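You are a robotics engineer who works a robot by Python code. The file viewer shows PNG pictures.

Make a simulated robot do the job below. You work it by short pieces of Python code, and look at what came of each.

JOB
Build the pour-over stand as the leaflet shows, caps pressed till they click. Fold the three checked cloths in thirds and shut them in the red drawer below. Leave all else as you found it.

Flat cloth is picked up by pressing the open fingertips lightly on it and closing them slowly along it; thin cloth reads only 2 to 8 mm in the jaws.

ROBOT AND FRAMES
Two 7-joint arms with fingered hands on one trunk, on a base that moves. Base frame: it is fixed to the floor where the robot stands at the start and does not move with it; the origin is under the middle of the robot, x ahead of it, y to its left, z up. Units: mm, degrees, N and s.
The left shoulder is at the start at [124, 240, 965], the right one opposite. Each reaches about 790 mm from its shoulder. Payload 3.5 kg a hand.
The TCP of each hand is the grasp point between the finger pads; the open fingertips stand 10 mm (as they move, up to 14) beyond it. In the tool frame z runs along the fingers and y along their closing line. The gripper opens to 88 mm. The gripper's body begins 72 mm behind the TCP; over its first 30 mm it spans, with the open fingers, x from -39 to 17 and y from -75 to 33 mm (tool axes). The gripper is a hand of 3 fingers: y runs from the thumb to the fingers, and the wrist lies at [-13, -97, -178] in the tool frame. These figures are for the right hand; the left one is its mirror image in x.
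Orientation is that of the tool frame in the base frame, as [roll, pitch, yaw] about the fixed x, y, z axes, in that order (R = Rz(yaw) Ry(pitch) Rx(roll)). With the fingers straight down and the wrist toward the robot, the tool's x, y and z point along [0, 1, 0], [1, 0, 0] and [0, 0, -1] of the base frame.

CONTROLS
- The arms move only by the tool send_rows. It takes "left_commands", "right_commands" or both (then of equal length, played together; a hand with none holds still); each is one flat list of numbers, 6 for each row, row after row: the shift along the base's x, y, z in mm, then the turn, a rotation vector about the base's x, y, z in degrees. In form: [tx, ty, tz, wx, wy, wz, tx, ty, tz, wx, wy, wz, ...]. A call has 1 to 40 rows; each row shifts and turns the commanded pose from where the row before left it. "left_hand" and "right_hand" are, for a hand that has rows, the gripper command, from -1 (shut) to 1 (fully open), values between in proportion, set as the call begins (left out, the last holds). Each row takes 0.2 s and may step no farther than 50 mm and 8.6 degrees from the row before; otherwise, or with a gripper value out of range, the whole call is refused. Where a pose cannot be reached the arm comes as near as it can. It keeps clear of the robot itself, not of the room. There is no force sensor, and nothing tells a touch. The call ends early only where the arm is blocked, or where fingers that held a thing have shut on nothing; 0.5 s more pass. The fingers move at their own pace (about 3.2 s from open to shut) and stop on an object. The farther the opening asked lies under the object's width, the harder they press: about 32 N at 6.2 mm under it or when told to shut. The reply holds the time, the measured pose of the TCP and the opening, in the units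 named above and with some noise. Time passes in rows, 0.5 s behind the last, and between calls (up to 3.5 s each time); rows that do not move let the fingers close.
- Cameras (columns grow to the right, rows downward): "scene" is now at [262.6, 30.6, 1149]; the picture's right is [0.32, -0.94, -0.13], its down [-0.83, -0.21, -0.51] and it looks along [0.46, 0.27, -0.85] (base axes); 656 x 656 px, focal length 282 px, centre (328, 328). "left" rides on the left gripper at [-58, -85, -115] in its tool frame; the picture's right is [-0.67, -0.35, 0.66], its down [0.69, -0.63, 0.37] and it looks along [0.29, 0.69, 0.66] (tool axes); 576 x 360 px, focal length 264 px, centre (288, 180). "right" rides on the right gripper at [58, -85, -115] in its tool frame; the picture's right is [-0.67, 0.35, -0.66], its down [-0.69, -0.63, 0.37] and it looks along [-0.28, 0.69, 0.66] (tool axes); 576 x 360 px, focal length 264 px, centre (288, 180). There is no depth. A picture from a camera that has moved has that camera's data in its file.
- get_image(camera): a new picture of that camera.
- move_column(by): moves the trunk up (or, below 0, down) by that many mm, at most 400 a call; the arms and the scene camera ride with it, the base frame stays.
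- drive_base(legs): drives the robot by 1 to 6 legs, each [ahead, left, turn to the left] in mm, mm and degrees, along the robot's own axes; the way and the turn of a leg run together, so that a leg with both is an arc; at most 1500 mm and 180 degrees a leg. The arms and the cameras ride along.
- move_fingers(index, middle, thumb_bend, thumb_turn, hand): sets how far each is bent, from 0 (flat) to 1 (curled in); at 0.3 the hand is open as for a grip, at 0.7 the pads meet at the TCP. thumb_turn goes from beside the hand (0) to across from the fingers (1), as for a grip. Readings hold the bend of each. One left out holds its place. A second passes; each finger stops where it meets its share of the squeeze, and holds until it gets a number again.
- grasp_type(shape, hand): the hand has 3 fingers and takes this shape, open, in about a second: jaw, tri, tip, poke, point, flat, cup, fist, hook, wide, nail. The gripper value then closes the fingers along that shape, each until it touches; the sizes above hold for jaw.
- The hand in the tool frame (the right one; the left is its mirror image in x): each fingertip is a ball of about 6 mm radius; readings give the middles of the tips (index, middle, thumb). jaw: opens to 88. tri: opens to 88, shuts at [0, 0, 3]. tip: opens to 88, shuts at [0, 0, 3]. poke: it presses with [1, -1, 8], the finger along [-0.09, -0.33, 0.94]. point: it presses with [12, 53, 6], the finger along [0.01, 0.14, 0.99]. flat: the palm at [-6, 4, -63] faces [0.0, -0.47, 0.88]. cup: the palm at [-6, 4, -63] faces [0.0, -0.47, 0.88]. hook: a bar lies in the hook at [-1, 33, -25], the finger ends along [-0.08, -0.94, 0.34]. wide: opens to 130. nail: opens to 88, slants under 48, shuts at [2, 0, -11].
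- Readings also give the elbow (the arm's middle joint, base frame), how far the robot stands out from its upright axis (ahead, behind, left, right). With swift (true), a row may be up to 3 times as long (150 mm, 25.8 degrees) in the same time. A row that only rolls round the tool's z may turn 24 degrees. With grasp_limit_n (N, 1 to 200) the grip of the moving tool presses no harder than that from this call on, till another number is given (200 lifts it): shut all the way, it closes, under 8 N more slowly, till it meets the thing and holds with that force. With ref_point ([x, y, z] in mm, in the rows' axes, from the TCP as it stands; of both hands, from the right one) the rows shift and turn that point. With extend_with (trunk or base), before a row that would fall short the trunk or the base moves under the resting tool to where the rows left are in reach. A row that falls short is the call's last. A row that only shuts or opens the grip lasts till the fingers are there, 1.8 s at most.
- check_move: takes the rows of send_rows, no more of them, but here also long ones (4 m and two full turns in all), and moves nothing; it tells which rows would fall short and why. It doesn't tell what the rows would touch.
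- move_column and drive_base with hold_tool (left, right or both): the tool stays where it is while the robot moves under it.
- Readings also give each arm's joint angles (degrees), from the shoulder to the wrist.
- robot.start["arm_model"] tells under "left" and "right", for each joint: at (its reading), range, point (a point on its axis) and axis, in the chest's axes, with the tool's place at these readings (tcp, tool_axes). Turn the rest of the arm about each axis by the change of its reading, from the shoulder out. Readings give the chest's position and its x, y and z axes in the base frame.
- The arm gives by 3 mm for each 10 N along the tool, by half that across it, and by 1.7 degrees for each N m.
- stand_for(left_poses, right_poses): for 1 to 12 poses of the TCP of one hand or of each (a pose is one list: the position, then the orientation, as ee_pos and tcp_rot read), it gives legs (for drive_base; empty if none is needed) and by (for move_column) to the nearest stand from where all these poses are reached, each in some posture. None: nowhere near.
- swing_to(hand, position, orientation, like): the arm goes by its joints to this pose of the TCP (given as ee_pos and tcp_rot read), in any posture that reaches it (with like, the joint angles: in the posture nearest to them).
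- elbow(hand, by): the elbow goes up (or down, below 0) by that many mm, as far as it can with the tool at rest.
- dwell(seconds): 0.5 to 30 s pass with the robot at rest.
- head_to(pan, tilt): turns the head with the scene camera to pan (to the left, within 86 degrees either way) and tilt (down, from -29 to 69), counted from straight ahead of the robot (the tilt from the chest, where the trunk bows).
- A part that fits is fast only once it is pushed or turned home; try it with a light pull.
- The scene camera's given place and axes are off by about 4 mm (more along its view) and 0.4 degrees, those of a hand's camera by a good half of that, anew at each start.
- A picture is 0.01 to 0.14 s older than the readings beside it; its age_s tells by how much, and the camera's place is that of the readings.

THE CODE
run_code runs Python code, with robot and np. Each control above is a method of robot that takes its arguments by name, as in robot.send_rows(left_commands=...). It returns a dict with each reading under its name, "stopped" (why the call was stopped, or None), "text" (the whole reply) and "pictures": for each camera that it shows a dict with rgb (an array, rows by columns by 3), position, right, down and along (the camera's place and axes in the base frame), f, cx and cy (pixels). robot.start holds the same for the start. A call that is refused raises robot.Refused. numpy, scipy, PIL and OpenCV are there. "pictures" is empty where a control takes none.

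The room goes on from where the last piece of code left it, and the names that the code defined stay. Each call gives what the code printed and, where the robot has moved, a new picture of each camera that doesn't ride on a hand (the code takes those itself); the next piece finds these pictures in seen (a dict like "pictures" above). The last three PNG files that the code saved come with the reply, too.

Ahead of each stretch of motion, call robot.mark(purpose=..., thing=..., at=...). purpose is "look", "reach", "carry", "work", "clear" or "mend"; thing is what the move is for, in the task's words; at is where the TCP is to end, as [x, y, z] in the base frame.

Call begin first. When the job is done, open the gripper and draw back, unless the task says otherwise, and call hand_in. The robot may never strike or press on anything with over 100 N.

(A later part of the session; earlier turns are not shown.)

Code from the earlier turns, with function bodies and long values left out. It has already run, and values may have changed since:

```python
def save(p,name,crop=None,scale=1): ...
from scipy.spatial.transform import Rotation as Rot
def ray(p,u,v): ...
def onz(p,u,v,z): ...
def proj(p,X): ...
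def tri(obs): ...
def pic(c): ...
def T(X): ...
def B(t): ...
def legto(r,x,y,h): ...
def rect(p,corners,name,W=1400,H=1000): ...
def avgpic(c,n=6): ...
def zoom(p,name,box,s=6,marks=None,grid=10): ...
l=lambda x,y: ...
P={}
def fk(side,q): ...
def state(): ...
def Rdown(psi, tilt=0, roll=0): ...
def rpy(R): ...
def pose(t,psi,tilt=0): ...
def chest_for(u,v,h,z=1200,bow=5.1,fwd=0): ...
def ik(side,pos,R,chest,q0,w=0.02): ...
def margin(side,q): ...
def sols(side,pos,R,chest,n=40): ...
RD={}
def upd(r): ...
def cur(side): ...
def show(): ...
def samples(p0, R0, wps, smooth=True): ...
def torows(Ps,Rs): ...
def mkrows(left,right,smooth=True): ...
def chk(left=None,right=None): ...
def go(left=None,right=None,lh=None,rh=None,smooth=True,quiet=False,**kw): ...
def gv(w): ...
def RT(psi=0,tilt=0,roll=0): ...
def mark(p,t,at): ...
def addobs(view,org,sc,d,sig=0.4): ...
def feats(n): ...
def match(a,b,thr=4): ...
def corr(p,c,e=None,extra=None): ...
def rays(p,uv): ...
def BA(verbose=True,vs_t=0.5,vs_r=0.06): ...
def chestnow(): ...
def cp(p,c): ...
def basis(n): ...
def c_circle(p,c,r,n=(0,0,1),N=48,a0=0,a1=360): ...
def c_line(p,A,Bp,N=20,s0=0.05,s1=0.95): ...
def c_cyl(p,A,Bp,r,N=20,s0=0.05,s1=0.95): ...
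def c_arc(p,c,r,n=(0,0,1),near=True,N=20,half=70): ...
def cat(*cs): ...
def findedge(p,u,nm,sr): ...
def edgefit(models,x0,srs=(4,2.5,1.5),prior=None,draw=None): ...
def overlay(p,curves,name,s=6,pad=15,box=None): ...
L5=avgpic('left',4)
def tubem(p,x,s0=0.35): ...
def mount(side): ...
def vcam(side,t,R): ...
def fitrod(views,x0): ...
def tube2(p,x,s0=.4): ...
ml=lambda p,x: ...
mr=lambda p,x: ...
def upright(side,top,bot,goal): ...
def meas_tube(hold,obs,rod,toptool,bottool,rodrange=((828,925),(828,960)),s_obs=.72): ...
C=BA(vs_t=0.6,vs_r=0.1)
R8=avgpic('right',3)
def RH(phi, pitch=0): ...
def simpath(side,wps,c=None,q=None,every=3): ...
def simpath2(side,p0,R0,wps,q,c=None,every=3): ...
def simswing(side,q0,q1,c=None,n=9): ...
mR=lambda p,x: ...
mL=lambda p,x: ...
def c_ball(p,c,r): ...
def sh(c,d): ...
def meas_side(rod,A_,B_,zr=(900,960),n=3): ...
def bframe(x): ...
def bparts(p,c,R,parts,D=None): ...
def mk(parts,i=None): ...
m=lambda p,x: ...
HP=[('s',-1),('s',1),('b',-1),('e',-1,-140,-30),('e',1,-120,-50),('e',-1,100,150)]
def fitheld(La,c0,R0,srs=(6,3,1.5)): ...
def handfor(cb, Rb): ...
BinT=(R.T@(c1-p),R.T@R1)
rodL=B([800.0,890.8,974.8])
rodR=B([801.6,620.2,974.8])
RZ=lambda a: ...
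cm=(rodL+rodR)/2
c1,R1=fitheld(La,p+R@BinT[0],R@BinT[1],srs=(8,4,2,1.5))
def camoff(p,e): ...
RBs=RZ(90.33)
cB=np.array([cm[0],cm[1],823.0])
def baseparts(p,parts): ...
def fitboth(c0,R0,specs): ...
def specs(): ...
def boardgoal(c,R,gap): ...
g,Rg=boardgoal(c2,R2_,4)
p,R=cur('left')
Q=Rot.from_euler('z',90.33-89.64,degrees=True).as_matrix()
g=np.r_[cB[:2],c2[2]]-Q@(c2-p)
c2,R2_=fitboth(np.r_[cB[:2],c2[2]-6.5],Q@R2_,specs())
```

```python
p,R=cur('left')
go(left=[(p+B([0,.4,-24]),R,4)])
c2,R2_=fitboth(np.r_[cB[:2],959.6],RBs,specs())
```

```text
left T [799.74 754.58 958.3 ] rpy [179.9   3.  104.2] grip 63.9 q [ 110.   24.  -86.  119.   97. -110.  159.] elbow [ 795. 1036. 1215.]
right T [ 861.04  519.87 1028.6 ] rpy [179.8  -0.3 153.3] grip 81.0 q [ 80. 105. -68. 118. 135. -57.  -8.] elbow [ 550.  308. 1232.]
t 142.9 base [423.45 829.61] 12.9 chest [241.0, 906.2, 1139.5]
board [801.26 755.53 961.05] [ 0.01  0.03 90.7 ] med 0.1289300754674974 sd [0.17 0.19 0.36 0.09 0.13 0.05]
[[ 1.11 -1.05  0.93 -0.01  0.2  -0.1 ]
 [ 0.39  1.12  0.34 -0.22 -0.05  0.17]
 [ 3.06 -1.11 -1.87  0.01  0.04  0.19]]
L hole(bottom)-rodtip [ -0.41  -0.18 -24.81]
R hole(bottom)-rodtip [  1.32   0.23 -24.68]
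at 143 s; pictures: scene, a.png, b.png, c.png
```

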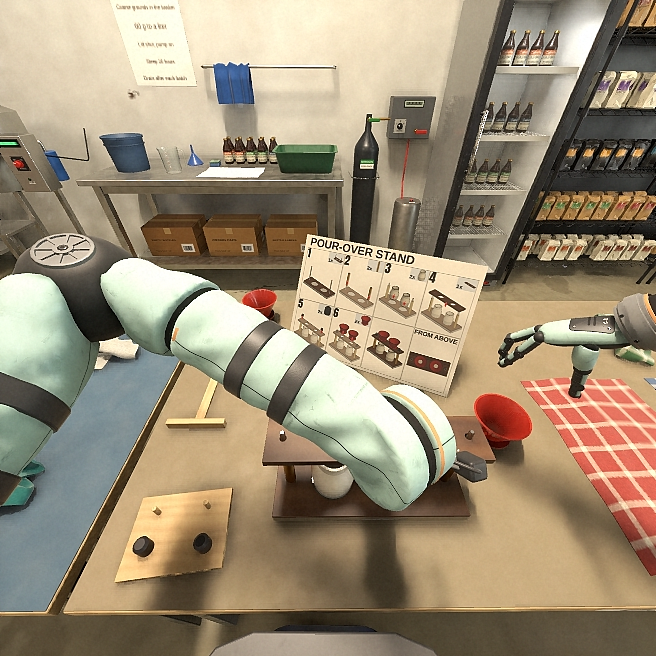

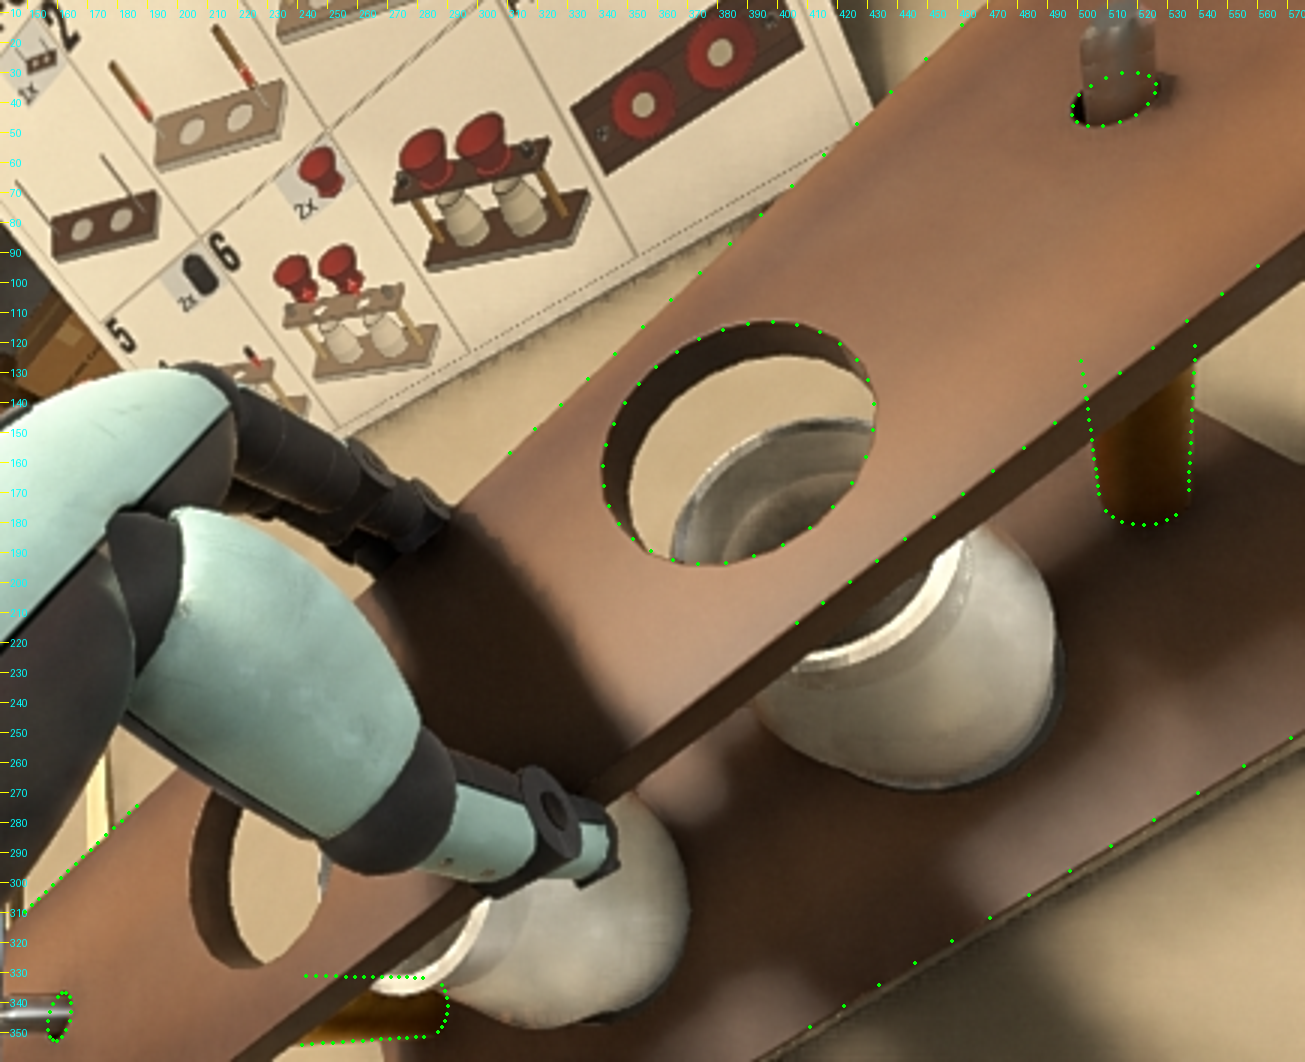

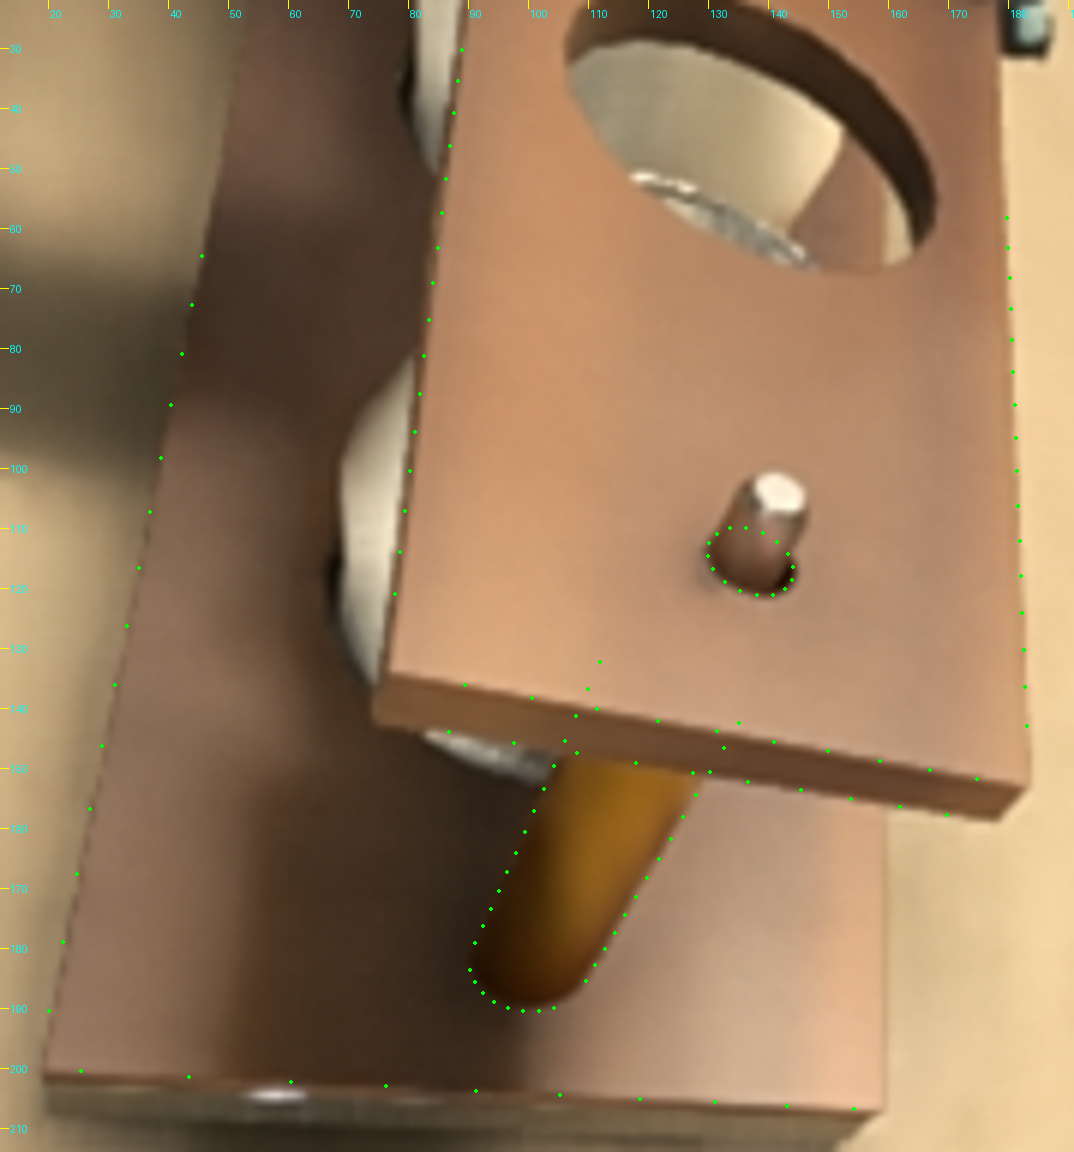

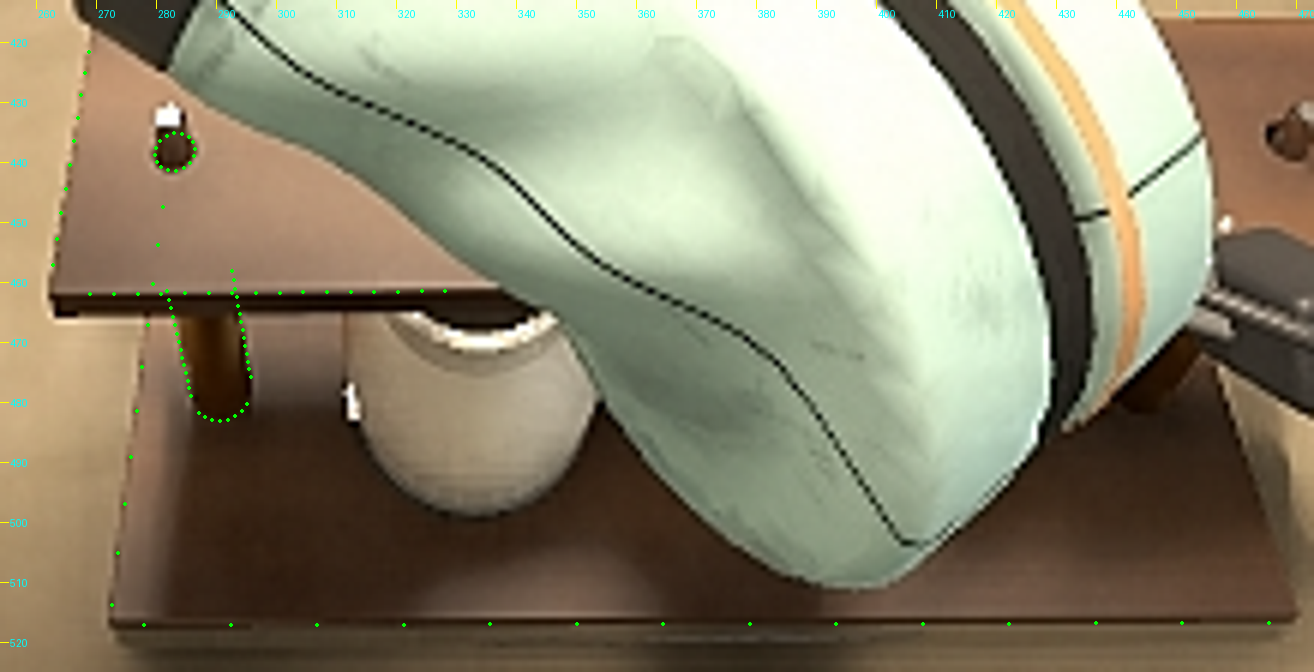

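```python
cR8=cp(R8,'right');cL5=cp(L5,'left')
for k,vs in(('capA',['L2','L3','R7']),('capB',['L2','R7'])):
    x=edgefit([(C[v],lambda p,x:c_circle(p,x[:3],x[3])) for v in vs],[*P[k],8],srs=(2,1.5));print(k,T(x[:3]),x[3]*2,edgefit.med);P[k]=x[:3]
a=P['capA']
m=lambda p,x:cat(c_cyl(p,a+[0,0,-x[1]],a+[0,0,-x[2]],x[0],6),c_arc(p,a+[0,0,-x[2]],x[0]),c_arc(p,a+[0,0,-x[1]],x[0],near=False,half=60))
x=edgefit([(C[v],m) for v in['L2','R7','L3']],[12,5,24],srs=(2,1.5));print('dia,chamfer,h',x*[2,1,1])
overlay(C['R7'],[m(C['R7'],x),c_circle(C['R7'],a,8)],'a.png',16,8)
p,R=cur('left')
for ps in(-65,-90):
    print(ps);simpath('left',[(p+[0,0,60],R,50),(B([730,990,1020]),RT(ps+15),50),(B([706,1015,825]),RT(ps),50),(B([720,1000,1020]),RT(ps),50),(B([801,620,1000]),RT(-50),50),(B([720,1060,1020]),RT(ps),50),(B([701,1103,825]),RT(ps),50),(B([720,1060,1020]),RT(ps),50),(B([800,891,990]),RT(-60),50)],every=4)
```

```text
capA [ 701.7  1103.19  836.17] 15.272057293032827 0.38282580753543793
capB [ 707.31 1015.67  833.16] 16.523181877318567 0.2589349160008336
dia,chamfer,h [21.23  7.   27.87]
-65
0 [800. 755. 958.] [ 109.   24.  -86.  118.   96. -110.  158.] 0.0 elb [ 795. 1036. 1212.] wr [ 702.  775. 1135.]
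4 [ 780.  822. 1019.] [ 107.   43.  -75.  135.   99. -107.  139.] 0.0 elb [ 782. 1133. 1231.] wr [ 689.  864. 1195.]
8 [ 740.  956. 1020.] [  50.   34.   -8.  143.  145. -163.  109.] 30.9 elb [ 710. 1195.  975.] wr [ 720. 1029. 1209.]
12 [ 712. 1009.  874.] [   6.   31.   -0.  143.  103. -120.   22.] 17.2 elb [ 497. 1224.  876.] wr [ 698. 1107. 1045.]
16 [ 717. 1004.  971.] [  27.   52.   -0.  143.  125. -114.   38.] 25.8 elb [ 599. 1293.  970.] wr [ 723. 1105. 1149.]
20 [ 750.  858. 1012.] [  53.   17.  -22.  140.  129. -163.   98.] 0.0 elb [ 723. 1100.  947.] wr [ 712.  947. 1190.]
24 [ 791.  668. 1002.] [  61.  -13.  -34.  106.   76. -142.   75.] 0.0 elb [701. 935. 963.] wr [ 741.  752. 1180.]
28 [ 774.  767. 1007.] [  60.    8.  -34.  126.  101. -147.   88.] 0.0 elb [ 739. 1039.  965.] wr [ 729.  853. 1184.]
32 [ 738.  962. 1016.] [  44.   30.   -1.  143.  151. -163.   88.] 14.8 elb [ 690. 1184.  944.] wr [ 724. 1053. 1197.]
36 [ 712. 1077.  942.] [-34. 101.  31. 143. 115. -45. -12.] 0.0 elb [ 485. 1363. 1199.] wr [ 683. 1170. 1120.]
40 [ 705. 1094.  864.] [-35. 139.  -3. 139.  74.  15.  -6.] 0.0 elb [ 605. 1277. 1306.] wr [ 675. 1188. 1042.]
44 [ 720. 1060. 1020.] [ 16. 146. -17. 143.  -4.  31.  90.] 4.8 elb [ 493. 1242. 1381.] wr [ 697. 1155. 1198.]
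48 [800. 891. 990.] [-53. 146.  65. 123. -70.  28. 171.] 31.3 elb [ 660. 1239. 1292.] wr [ 786. 1011. 1170.]
-90
0 [800. 755. 958.] [ 109.   24.  -86.  118.   96. -110.  158.] 0.0 elb [ 795. 1036. 1212.] wr [ 702.  775. 1135.]
4 [ 786.  802. 1019.] [ 107.   39.  -75.  131.   98. -107.  138.] 0.0 elb [ 787. 1116. 1228.] wr [ 696.  845. 1195.]
8 [ 758.  896. 1019.] [  54.   26.  -19.  143.  132. -163.  112.] 7.2 elb [ 729. 1144.  968.] wr [ 708.  974. 1199.]
12 [ 730.  990. 1020.] [  40.   43.    3.  143.  142. -134.   53.] 3.1 elb [ 661. 1251.  970.] wr [ 722. 1087. 1198.]
16 [ 706. 1015.  825.] [   3.   22.    1.  135.  117. -138.   -0.] 0.0 elb [ 483. 1182.  854.] wr [ 719. 1112. 1003.]
20 [ 720. 1000. 1020.] [  39.   52.    1.  140.  146. -123.   31.] 0.0 elb [ 647. 1281.  994.] wr [ 733. 1097. 1198.]
24 [ 761.  810. 1010.] [  63.   25.  -34.  131.  106. -123.   66.] 0.0 elb [ 755. 1121.  999.] wr [ 739.  905. 1188.]
28 [ 801.  620. 1000.] [  79.   -4.  -47.   95.   76. -116.   78.] 0.0 elb [ 756.  952. 1036.] wr [ 748.  702. 1178.]
32 [ 765.  816. 1009.] [  63.   27.  -34.  132.  105. -122.   67.] 0.0 elb [ 755. 1130. 1003.] wr [ 740.  910. 1187.]
36 [ 729. 1011. 1018.] [  36.   51.    4.  140.  145. -125.   33.] 0.0 elb [ 638. 1283.  988.] wr [ 734. 1109. 1196.]
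40 [ 709. 1086.  903.] [   8.   38.   16.  136.  144. -142.   10.] 0.0 elb [ 509. 1260.  903.] wr [ 721. 1183. 1081.]
44 [ 709. 1086.  903.] [   8.   38.   16.  136.  144. -142.   10.] 0.0 elb [ 509. 1259.  903.] wr [ 721. 1183. 1081.]
48 [ 740. 1018. 1012.] [  35.   50.    5.  138.  144. -127.   34.] 0.0 elb [ 634. 1280.  980.] wr [ 740. 1115. 1190.]
51 [800. 891. 990.] [  50.   31.  -21.  134.  107. -128.   62.] 0.0 elb [ 712. 1176.  963.] wr [ 763.  981. 1168.]
at 143 s; pictures: a.png
```

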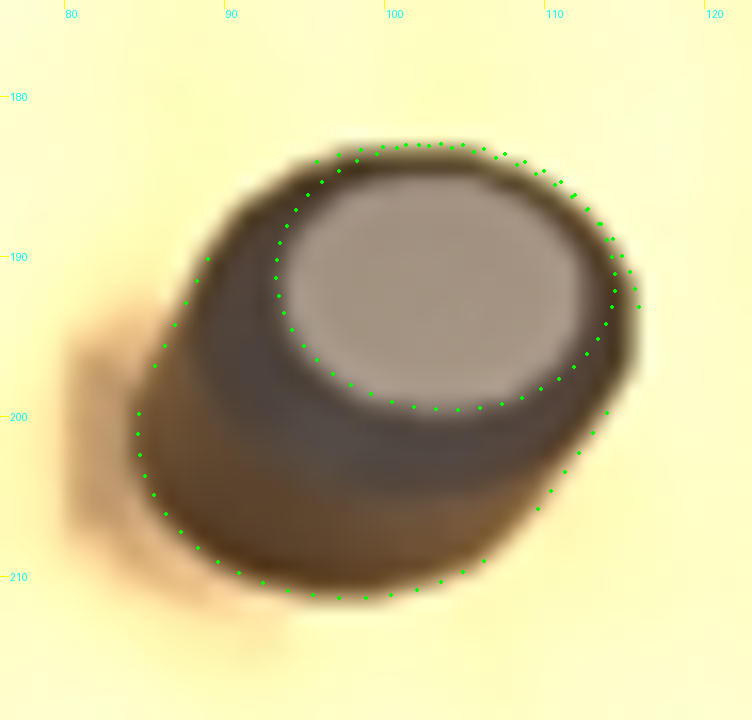

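```python
p,R=cur('left');CA=B([701.4,1103.0,833.8]);CB=B([706.8,1015.6,833.5])
Rg=RT(60);g=CA+[0,0,-10.5]+Rg[:,0]*1.8
wl=[(p+[0,0,65],R,25),(B([860,900,1035]),RT(-50),40),(B([900,1040,1035]),RT(-95),40)]
wr=[('wait',8),(B([770,750,1035]),RT(50),40),(B([708,1020,1010]),Rg,45),(g+[0,0,45],Rg,35)]
chk(left=wl,right=wr);simpath('left',wl);simpath('right',wr+[(g,Rg,50),(B([720,1060,1010]),Rg,50),(B([800,891,990]),RT(40),50)],every=4)
```

```text
27 every row is in reach
left fingertips at the last pose, as now bent (base frame): [[641.0, 1178.0, 1028.0], [655.0, 1182.0, 1029.0], [636.0, 1254.0, 1030.0]]
right fingertips at the last pose, as now bent (base frame): [[439.0, 1279.0, 865.0], [453.0, 1277.0, 865.0], [417.0, 1190.0, 867.0]]
0 [800. 755. 958.] [ 109.   24.  -86.  118.   96. -110.  158.] 0.0 elb [ 795. 1036. 1212.] wr [ 702.  775. 1135.]
3 [ 800.  755. 1023.] [ 116.   28.  -80.  118.  107. -111.  154.] 0.0 elb [ 783. 1044. 1257.] wr [ 702.  775. 1200.]
6 [ 826.  817. 1028.] [ 100.   45.  -69.  127.   95. -101.  117.] 0.0 elb [ 782. 1153. 1204.] wr [ 740.  869. 1205.]
9 [ 851.  879. 1033.] [ 85.  59. -56. 126.  97. -85.  71.] 0.0 elb [ 745. 1236. 1164.] wr [ 789.  956. 1211.]
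12 [ 873.  947. 1035.] [ 73.  66. -44. 117. 116. -80.  24.] 0.0 elb [ 707. 1281. 1137.] wr [ 844. 1040. 1213.]
15 [ 893. 1017. 1035.] [ 67.  68. -37. 102. 141. -95. -11.] 0.0 elb [ 694. 1292. 1125.] wr [ 902. 1114. 1213.]
16 [ 900. 1040. 1035.] [  68.   67.  -37.   96.  148. -103.  -19.] 0.0 elb [ 696. 1290. 1125.] wr [ 921. 1135. 1213.]
0 [ 861.  520. 1029.] [ 80. 104. -68. 117. 134. -57.  -8.] 0.0 elb [ 554.  306. 1229.] wr [ 809.  436. 1206.]
4 [ 861.  520. 1029.] [ 80. 104. -68. 117. 134. -57.  -8.] 0.0 elb [ 554.  306. 1229.] wr [ 809.  436. 1206.]
8 [ 861.  520. 1029.] [ 80. 104. -68. 117. 134. -57.  -8.] 0.0 elb [ 554.  306. 1229.] wr [ 809.  436. 1206.]
12 [ 809.  651. 1032.] [ 88.  93. -67. 137. 110. -58.  35.] 0.0 elb [ 610.  322. 1224.] wr [ 757.  568. 1210.]
16 [ 761.  789. 1031.] [ 93.  61. -62. 142.  97. -81.  79.] 0.0 elb [ 741.  420. 1194.] wr [ 711.  705. 1209.]
20 [ 726.  943. 1017.] [104.  28. -70. 125.  90. -86.  92.] 0.0 elb [ 797.  590. 1195.] wr [ 684.  854. 1195.]
24 [ 705. 1054.  953.] [102.   5. -77. 104.  79. -82.  90.] 0.0 elb [ 781.  700. 1149.] wr [ 667.  963. 1131.]
28 [ 700. 1104.  823.] [ 90.  -9. -89.  84.  61. -69.  85.] 0.0 elb [ 744.  746. 1067.] wr [ 662. 1014. 1001.]
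32 [ 720. 1060. 1010.] [108.   7. -71. 101.  88. -82.  85.] 0.0 elb [ 779.  699. 1187.] wr [ 683.  970. 1188.]
36 [800. 891. 990.] [100.  37. -75. 124.  85. -87. 100.] 0.0 elb [ 793.  538. 1186.] wr [ 734.  819. 1168.]
at 143 s; pictures: scene
```

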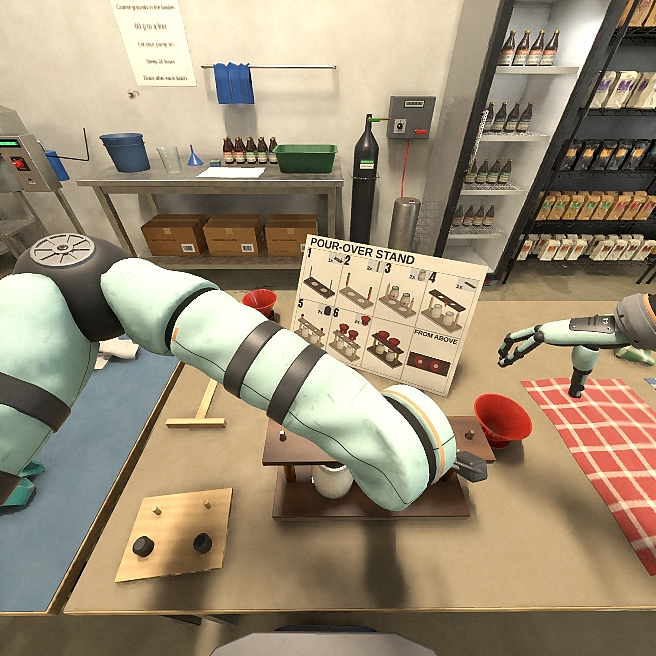

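```python
mark("clear","top board",B([900,1040,1035]))
go(left=[('wait',3)],lh=1,smooth=False,quiet=True)
mark("reach","first cap",g)
go(left=wl,right=wr,rh=gv(40))
Ra=cp(avgpic('right',3),'right');La=cp(avgpic('left',3),'left')
x=edgefit([(Ra,lambda p,x:c_circle(p,x[:3],x[3])),(La,lambda p,x:c_circle(p,x[:3],x[3]))][:1],[*CA,7.6],srs=(4,2,1.5),prior=lambda x:[(x[2]-CA[2])/.1]);print(T(x[:3]),x[3]*2,edgefit.med)
overlay(Ra,[c_circle(Ra,x[:3],x[3]),c_arc(Ra,x[:3]-[0,0,24],10.8),c_arc(Ra,x[:3]-[0,0,6.5],10.8)],'a.png',8,40);zoom(La,'b.png',(150,0,576,300),3,marks=[proj(La,rodL),proj(La,rodR)])
```

```text
left T [ 900.18 1041.48 1035.  ] rpy [179.7   0.3   7.8] grip 81.2 q [  69.   68.  -38.   97.  149. -102.  -18.] elbow [ 696. 1294. 1128.]
right T [ 699.77 1105.47  868.6 ] rpy [-179.9    0.4  163. ] grip 39.6 q [103.  -7. -88.  89.  69. -68.  91.] elbow [ 755.  756. 1127.]
t 152.4 base [423.45 829.61] 12.9 chest [241.1, 910.5, 1138.1]
[ 701.54 1102.24  833.8 ] 14.63710132827455 0.1676249320867715
at 155 s; pictures: scene, a.png, b.png
```

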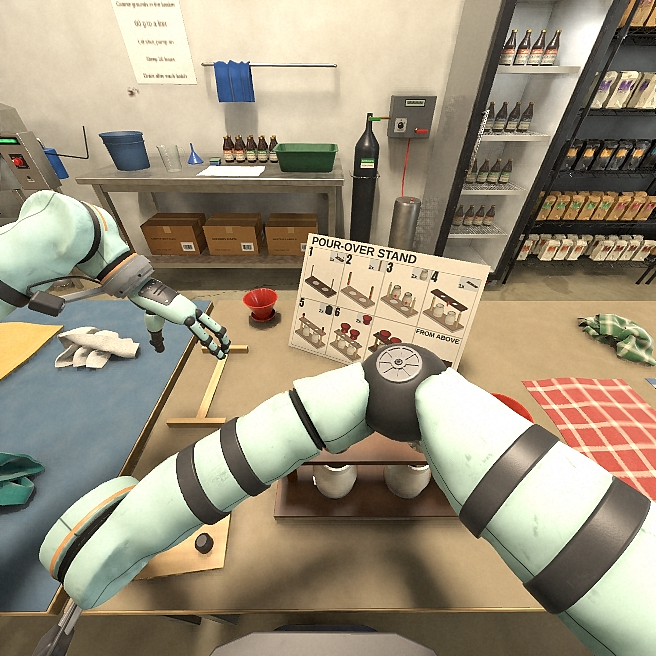

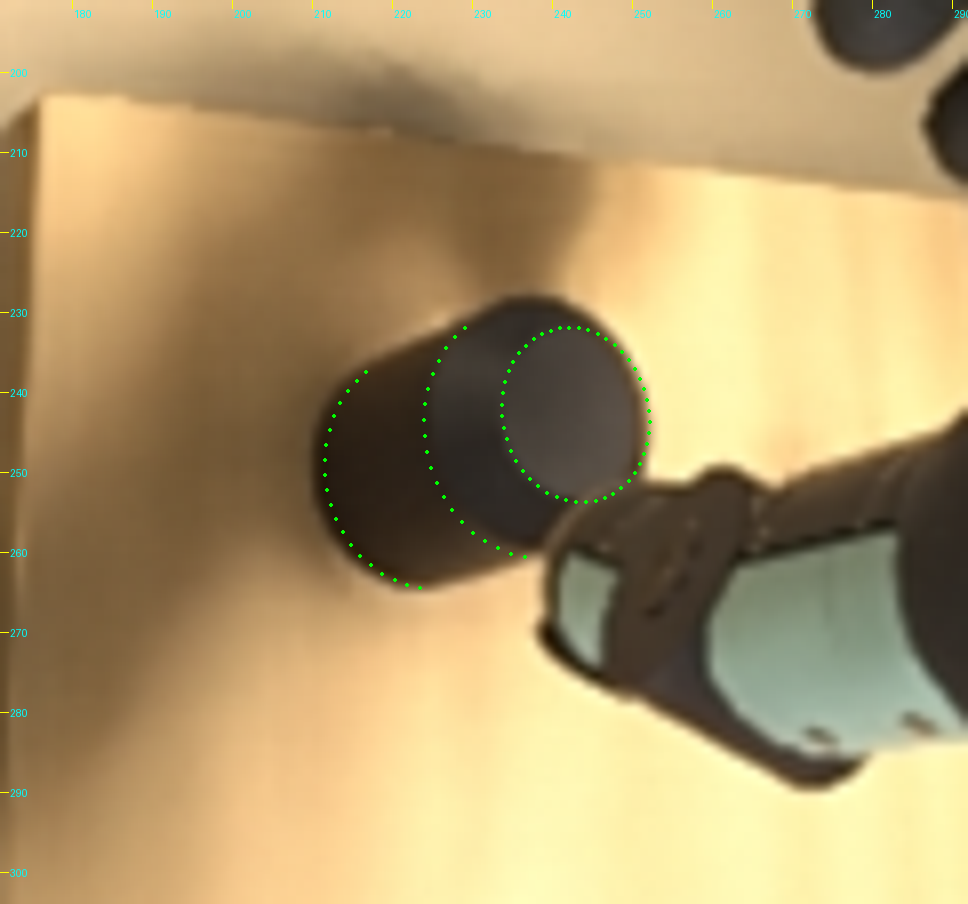

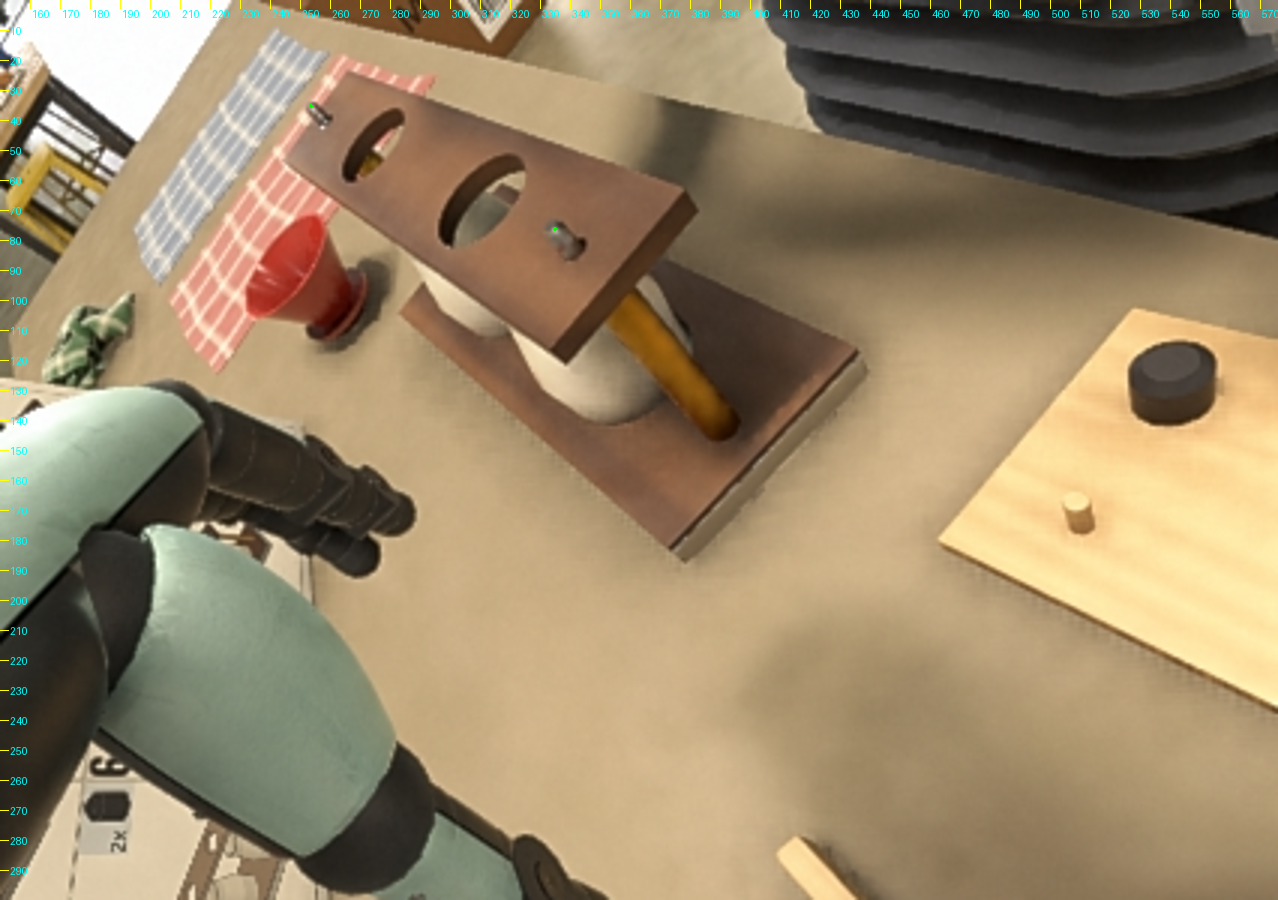

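```python
CA=B([701.4,1102.3,833.8]);g=CA+[0,0,-11.3]+Rg[:,0]*1.8+Rg[:,1]*0.7
go(right=[(g+[0,0,14],Rg,16),(g,Rg,7)],quiet=True)
go(right=[('wait',4)],rh=gv(10),grasp_limit_n=12,smooth=False);print(RD['right_fingertips'],RD['right_bend'])
mark("carry","first cap",rodL)
p,R=cur('right');go(right=[(p+[0,0,25],R,8)]);print(RD['right_fingertips'],RD['right_bend'])
Ra=cp(avgpic('right',3),'right');p2,R=cur('right');ct=CA+p2-p
overlay(Ra,[c_circle(Ra,ct,7.3),c_arc(Ra,ct-[0,0,24.5],10.8),c_arc(Ra,ct-[0,0,6.5],10.8)],'a.png',10,30)
```

```text
left T [ 900.29 1040.63 1034.9 ] rpy [179.7   0.3   7.8] grip 81.2 q [  69.   68.  -38.   97.  149. -102.  -18.] elbow [ 696. 1294. 1128.]
right T [ 700.95 1103.96  822.6 ] rpy [179.8   0.1 162.9] grip 15.9 q [ 96.  -9. -92.  86.  62. -66.  90.] elbow [ 751.  753. 1089.]
t 161.1 base [423.45 829.61] 12.9 chest [241.6, 910.6, 1136.8]
[[5.5, 13.2, 3.2], [-10.3, 10.9, 2.6], [-0.2, -14.3, 1.0]] [0.64, 0.66, 0.62, 1.0]
left T [ 900.29 1040.63 1034.9 ] rpy [179.7   0.3   7.8] grip 81.2 q [  69.   68.  -38.   97.  149. -102.  -18.] elbow [ 696. 1294. 1128.]
right T [ 701.12 1102.89  847.1 ] rpy [179.8   0.1 162.9] grip 15.9 q [ 98.  -7. -89.  88.  65. -69.  90.] elbow [ 756.  750. 1103.]
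t 162.8 base [423.45 829.61] 12.9 chest [241.6, 910.6, 1136.8]
[[5.5, 13.2, 3.2], [-10.3, 10.9, 2.6], [-0.2, -14.3, 1.0]] [0.64, 0.66, 0.62, 1.0]
at 164 s; pictures: scene, a.png
```

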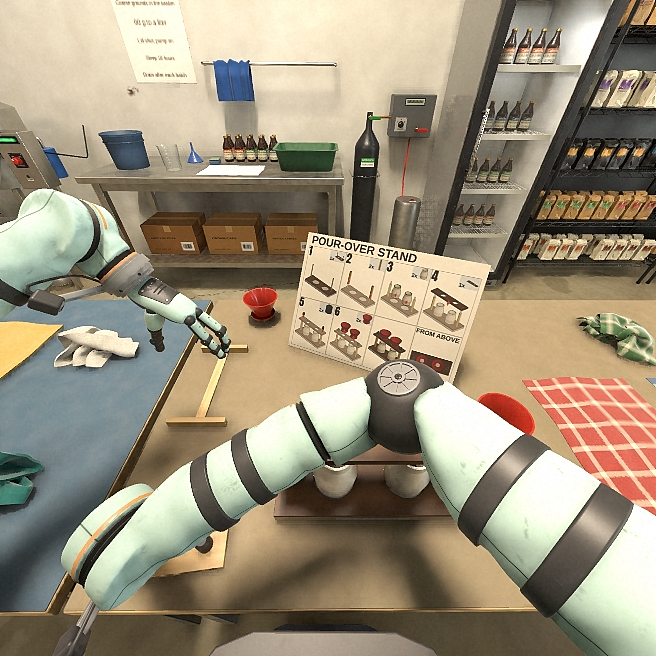

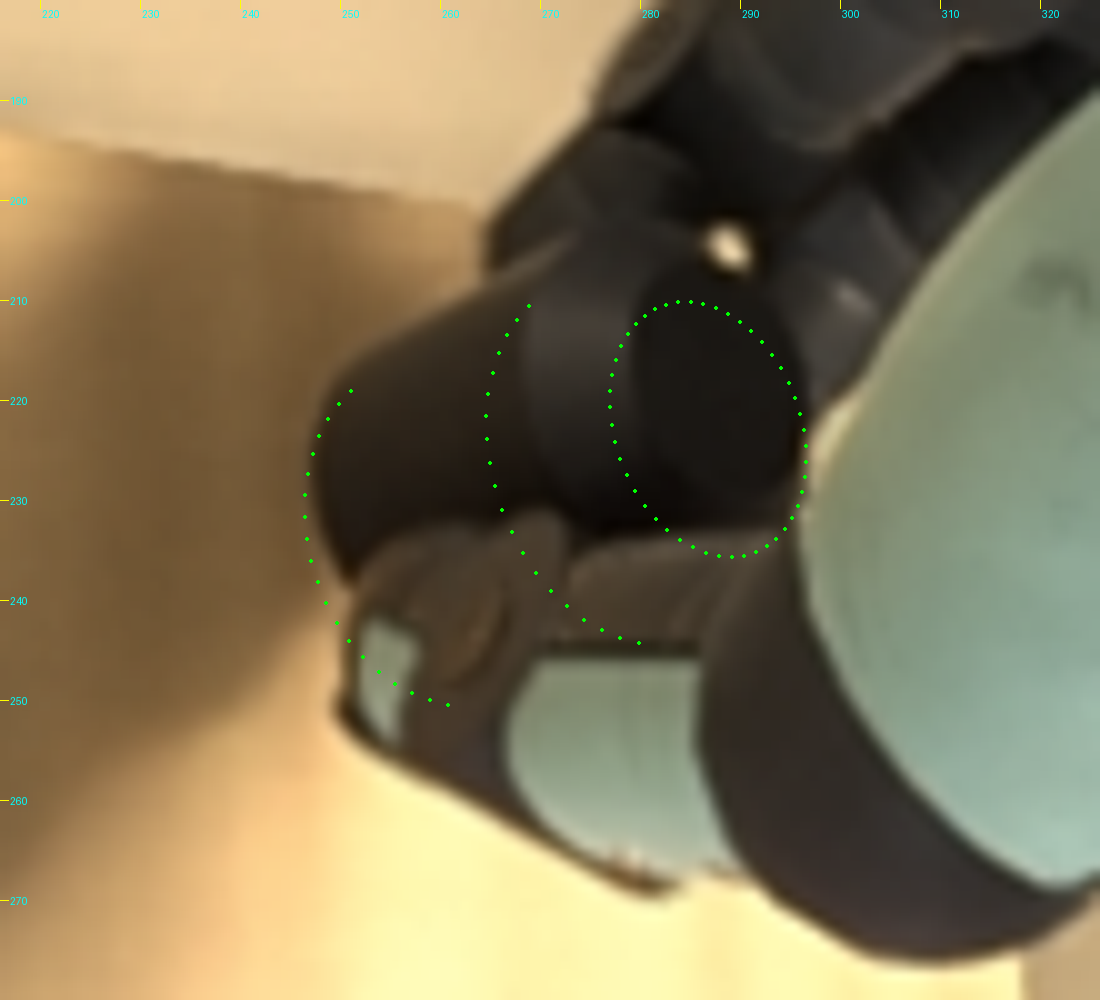

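```python
p,R=cur('right');Rp=RT(35);cbt=np.array([-1.5,1.5,13.0]);g=rodL+[0,0,9]-Rp@cbt
go(right=[(B([715,1070,1000]),RT(55),35),(g+[0,0,22],Rp,30),(g,Rp,8)]);print(RD['right_fingertips'])
def gam(p,g=0.55):
    q=dict(p);q['rgb']=255*(np.clip(np.array(p['rgb']),0,255)/255)**g;return q
Ra=cp(avgpic('right',5),'right');La=cp(avgpic('left',5),'left');p,R=cur('right');cb=p+R@cbt
capm=lambda c,cb,n=np.array([0,0,1.]):cat(c_circle(c,cb+24.5*n,7.3,n,20),c_arc(c,cb,10.8,n),c_arc(c,cb+18*n,10.8,n))
overlay(gam(Ra),[capm(Ra,cb),c_circle(Ra,rodL,2.8,N=10),c_cyl(Ra,rodL-[0,0,13.8],rodL-[0,0,4],3.9,5)],'a.png',10,20);overlay(gam(La),[capm(La,cb),c_circle(La,rodL,2.8,N=10),c_cyl(La,rodL-[0,0,13.8],rodL-[0,0,4],3.9,5)],'b.png',14,15)
```

```text
left T [ 900.27 1040.53 1035.  ] rpy [179.7   0.3   7.8] grip 81.2 q [  69.   68.  -38.   97.  149. -102.  -18.] elbow [ 697. 1295. 1128.]
right T [797.01 891.56 997.5 ] rpy [-179.6    0.1  138.3] grip 15.0 q [110.  38. -82. 126.  87. -83. 109.] elbow [ 786.  551. 1238.]
t 170.3 base [423.45 829.61] 12.9 chest [241.7, 909.5, 1137.7]
[[5.5, 13.2, 3.2], [-8.8, 11.4, 2.6], [0.3, -15.2, 2.5]]
at 175 s; pictures: scene, a.png, b.png
```

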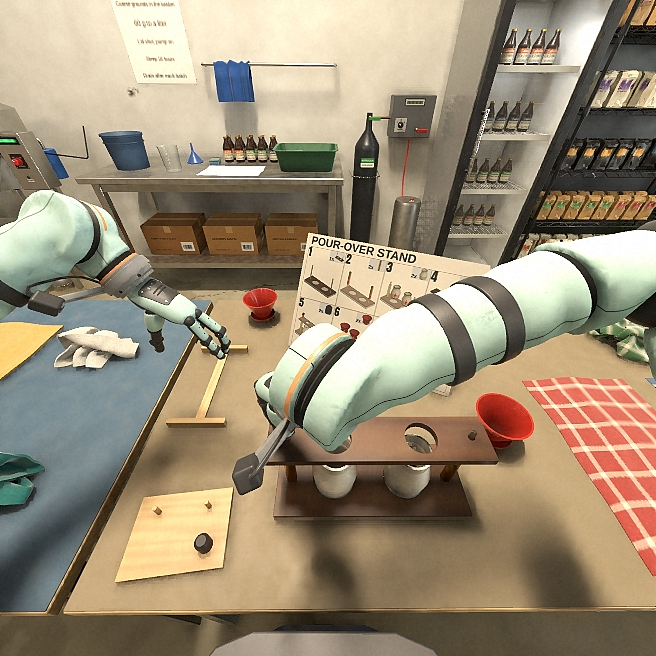

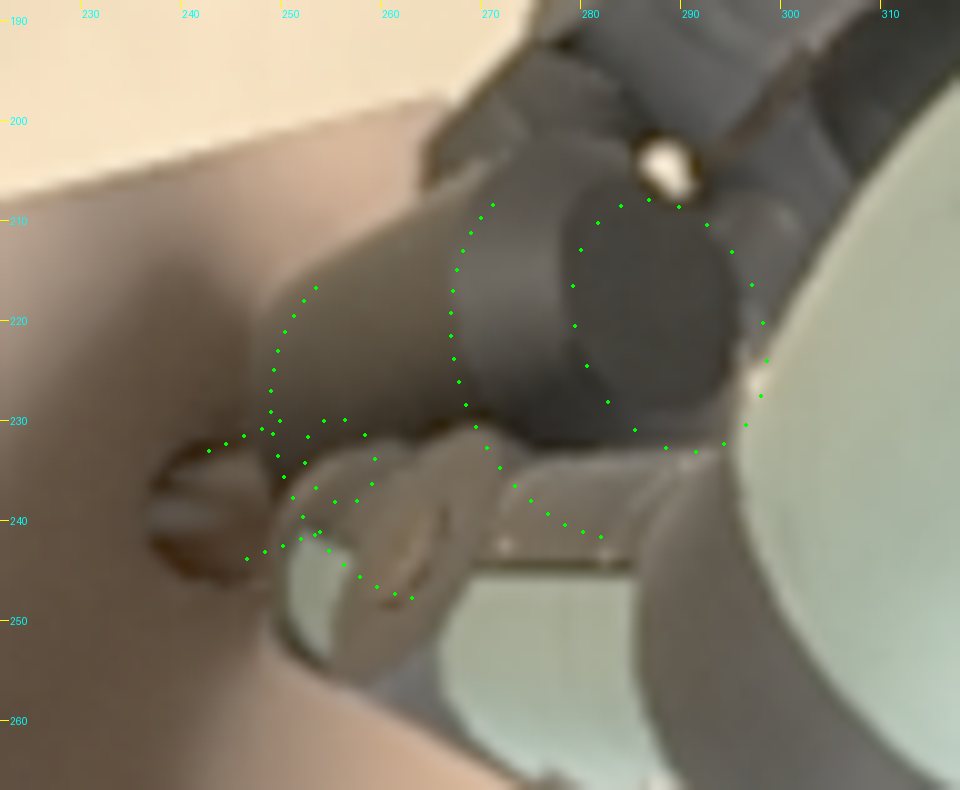

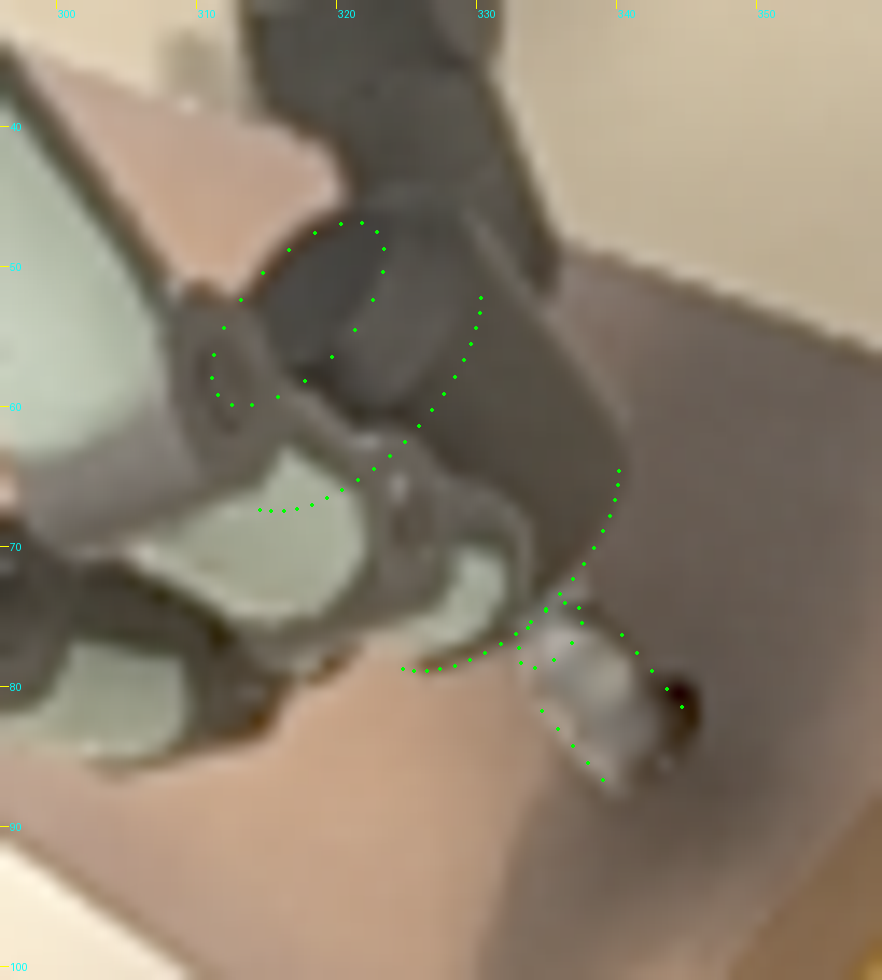

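```python
def arcw(p,c,r,a0,a1,n=(0,0,1),N=12):
    a,b,_=basis(n);w=np.array(p['position'])-np.array(c);t=np.degrees(np.arctan2(w@b,w@a));return c_circle(p,c,r,n,N,t+a0,t+a1)
def half(c,i,N): return c[0][i*N:(i+1)*N],c[1][i*N:(i+1)*N]
def capR(p,x):
    n=np.array([x[3],x[4],1]);n/=np.linalg.norm(n);cb=x[:3]
    return cat(c_circle(p,cb+x[6]*n,x[7],n,24),arcw(p,cb,x[5],-80,0,n),arcw(p,cb+x[8]*n,x[5],-70,0,n),half(c_cyl(p,cb,cb+18*n,x[5],8,.05,.7),1,8))
def capL(p,x):
    n=np.array([x[3],x[4],1]);n/=np.linalg.norm(n);cb=x[:3]
    return cat(arcw(p,cb+x[6]*n,x[7],10,190,n,16),arcw(p,cb,x[5],10,80,n),half(c_cyl(p,cb,cb+18*n,x[5],8,.05,.6),0,8))
gR,gL=gam(Ra),gam(La)
for q in(gR,gL): q['rgb']=q['rgb']*2
x=edgefit([(gR,capR),(gL,capL)],[*(cb+B([-.5,1.7,0])),0,0,10.9,24.5,7.1,18.5],srs=(2,1.5,1.5),prior=lambda x:np.tile([(x[5]-10.9)/.3,(x[6]-24.5)/1,(x[7]-7.2)/.3,(x[8]-18)/1,x[3]/.05,x[4]/.05],3))
print(T(x[:3]-rodL),np.degrees(T([x[3],x[4],0])[:2]),x[5:],edgefit.med,edgefit.sd[:3])
overlay(gam(Ra),[capR(Ra,x)],'a.png',10,20);overlay(gam(La),[capL(La,x)],'b.png',14,15)
```

```text
[-2.13  1.91 11.11] [-0.59  1.07] [10.27 24.03  6.88 18.79] 0.1787865539083152 [0.32 0.24 0.18]
at 175 s; pictures: a.png, b.png
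```

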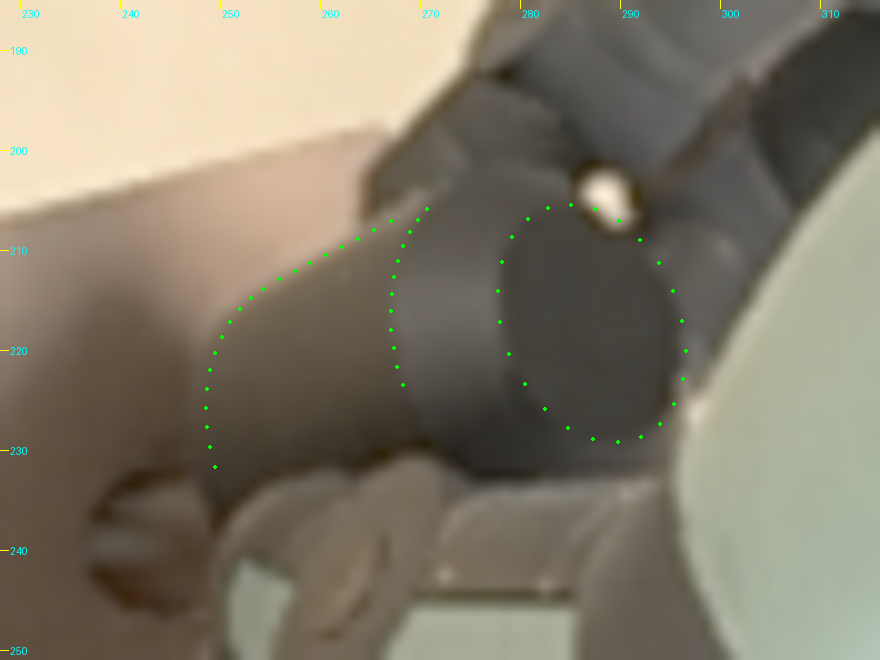

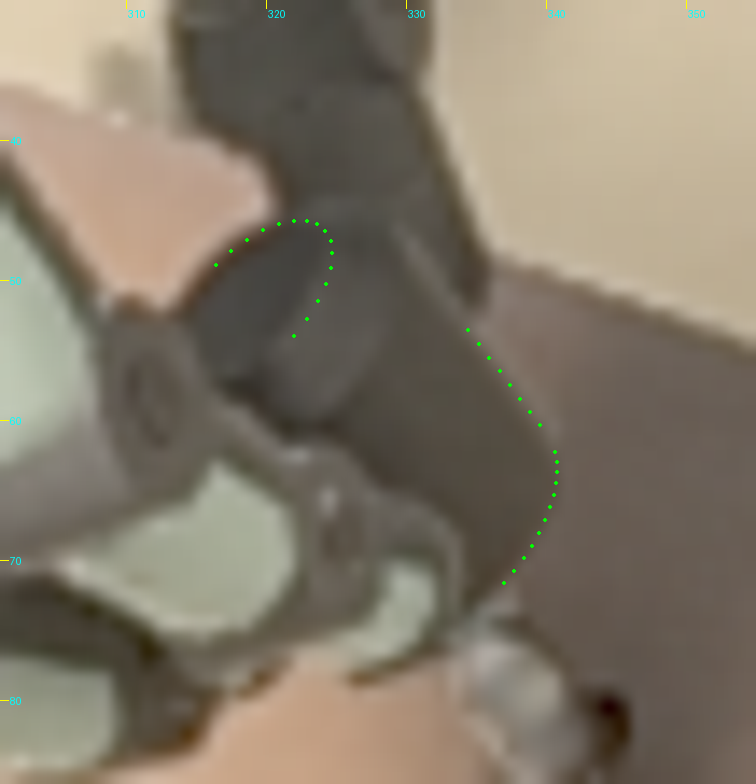

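```python
p,R=cur('right');d=B([1.8,-1.7,0]);cbt=R.T@(x[:3]-p);xc=x.copy()
mark("work","first cap",p+d-[0,0,25])
go(right=[(p+d+[0,0,-7],R,4),('wait',1),(p+d+[0,0,-18],R,2.5)],smooth=False);print(RD['right_fingertips'])
def capcheck(rod,left=True):
    Ra=cp(avgpic('right',2),'right');La=cp(avgpic('left',2),'left');p,R=cur('right');x=xc.copy();x[:3]=p+R@cbt;print('expected',T(x[:3]-rod))
    overlay(gam(Ra),[capR(Ra,x)],'a.png',10,20);overlay(gam(La),[capL(La,x)],'b.png',14,15);return Ra,La
Ra,La=capcheck(rodL)
```

```text
left T [ 900.36 1040.51 1034.9 ] rpy [179.7   0.3   7.8] grip 81.2 q [  69.   68.  -38.   97.  149. -102.  -18.] elbow [ 697. 1295. 1128.]
right T [799.29 890.31 979.7 ] rpy [-179.6    0.   138.3] grip 14.7 q [108.  37. -84. 126.  83. -83. 109.] elbow [ 790.  551. 1224.]
t 177.5 base [423.45 829.61] 12.9 chest [241.8, 909.6, 1137.7]
[[6.3, 13.5, 4.8], [-9.4, 10.5, 3.5], [0.7, -14.0, 1.8]]
expected [ 0.14  0.68 -6.69]
at 180 s; pictures: scene, a.png, b.png
```

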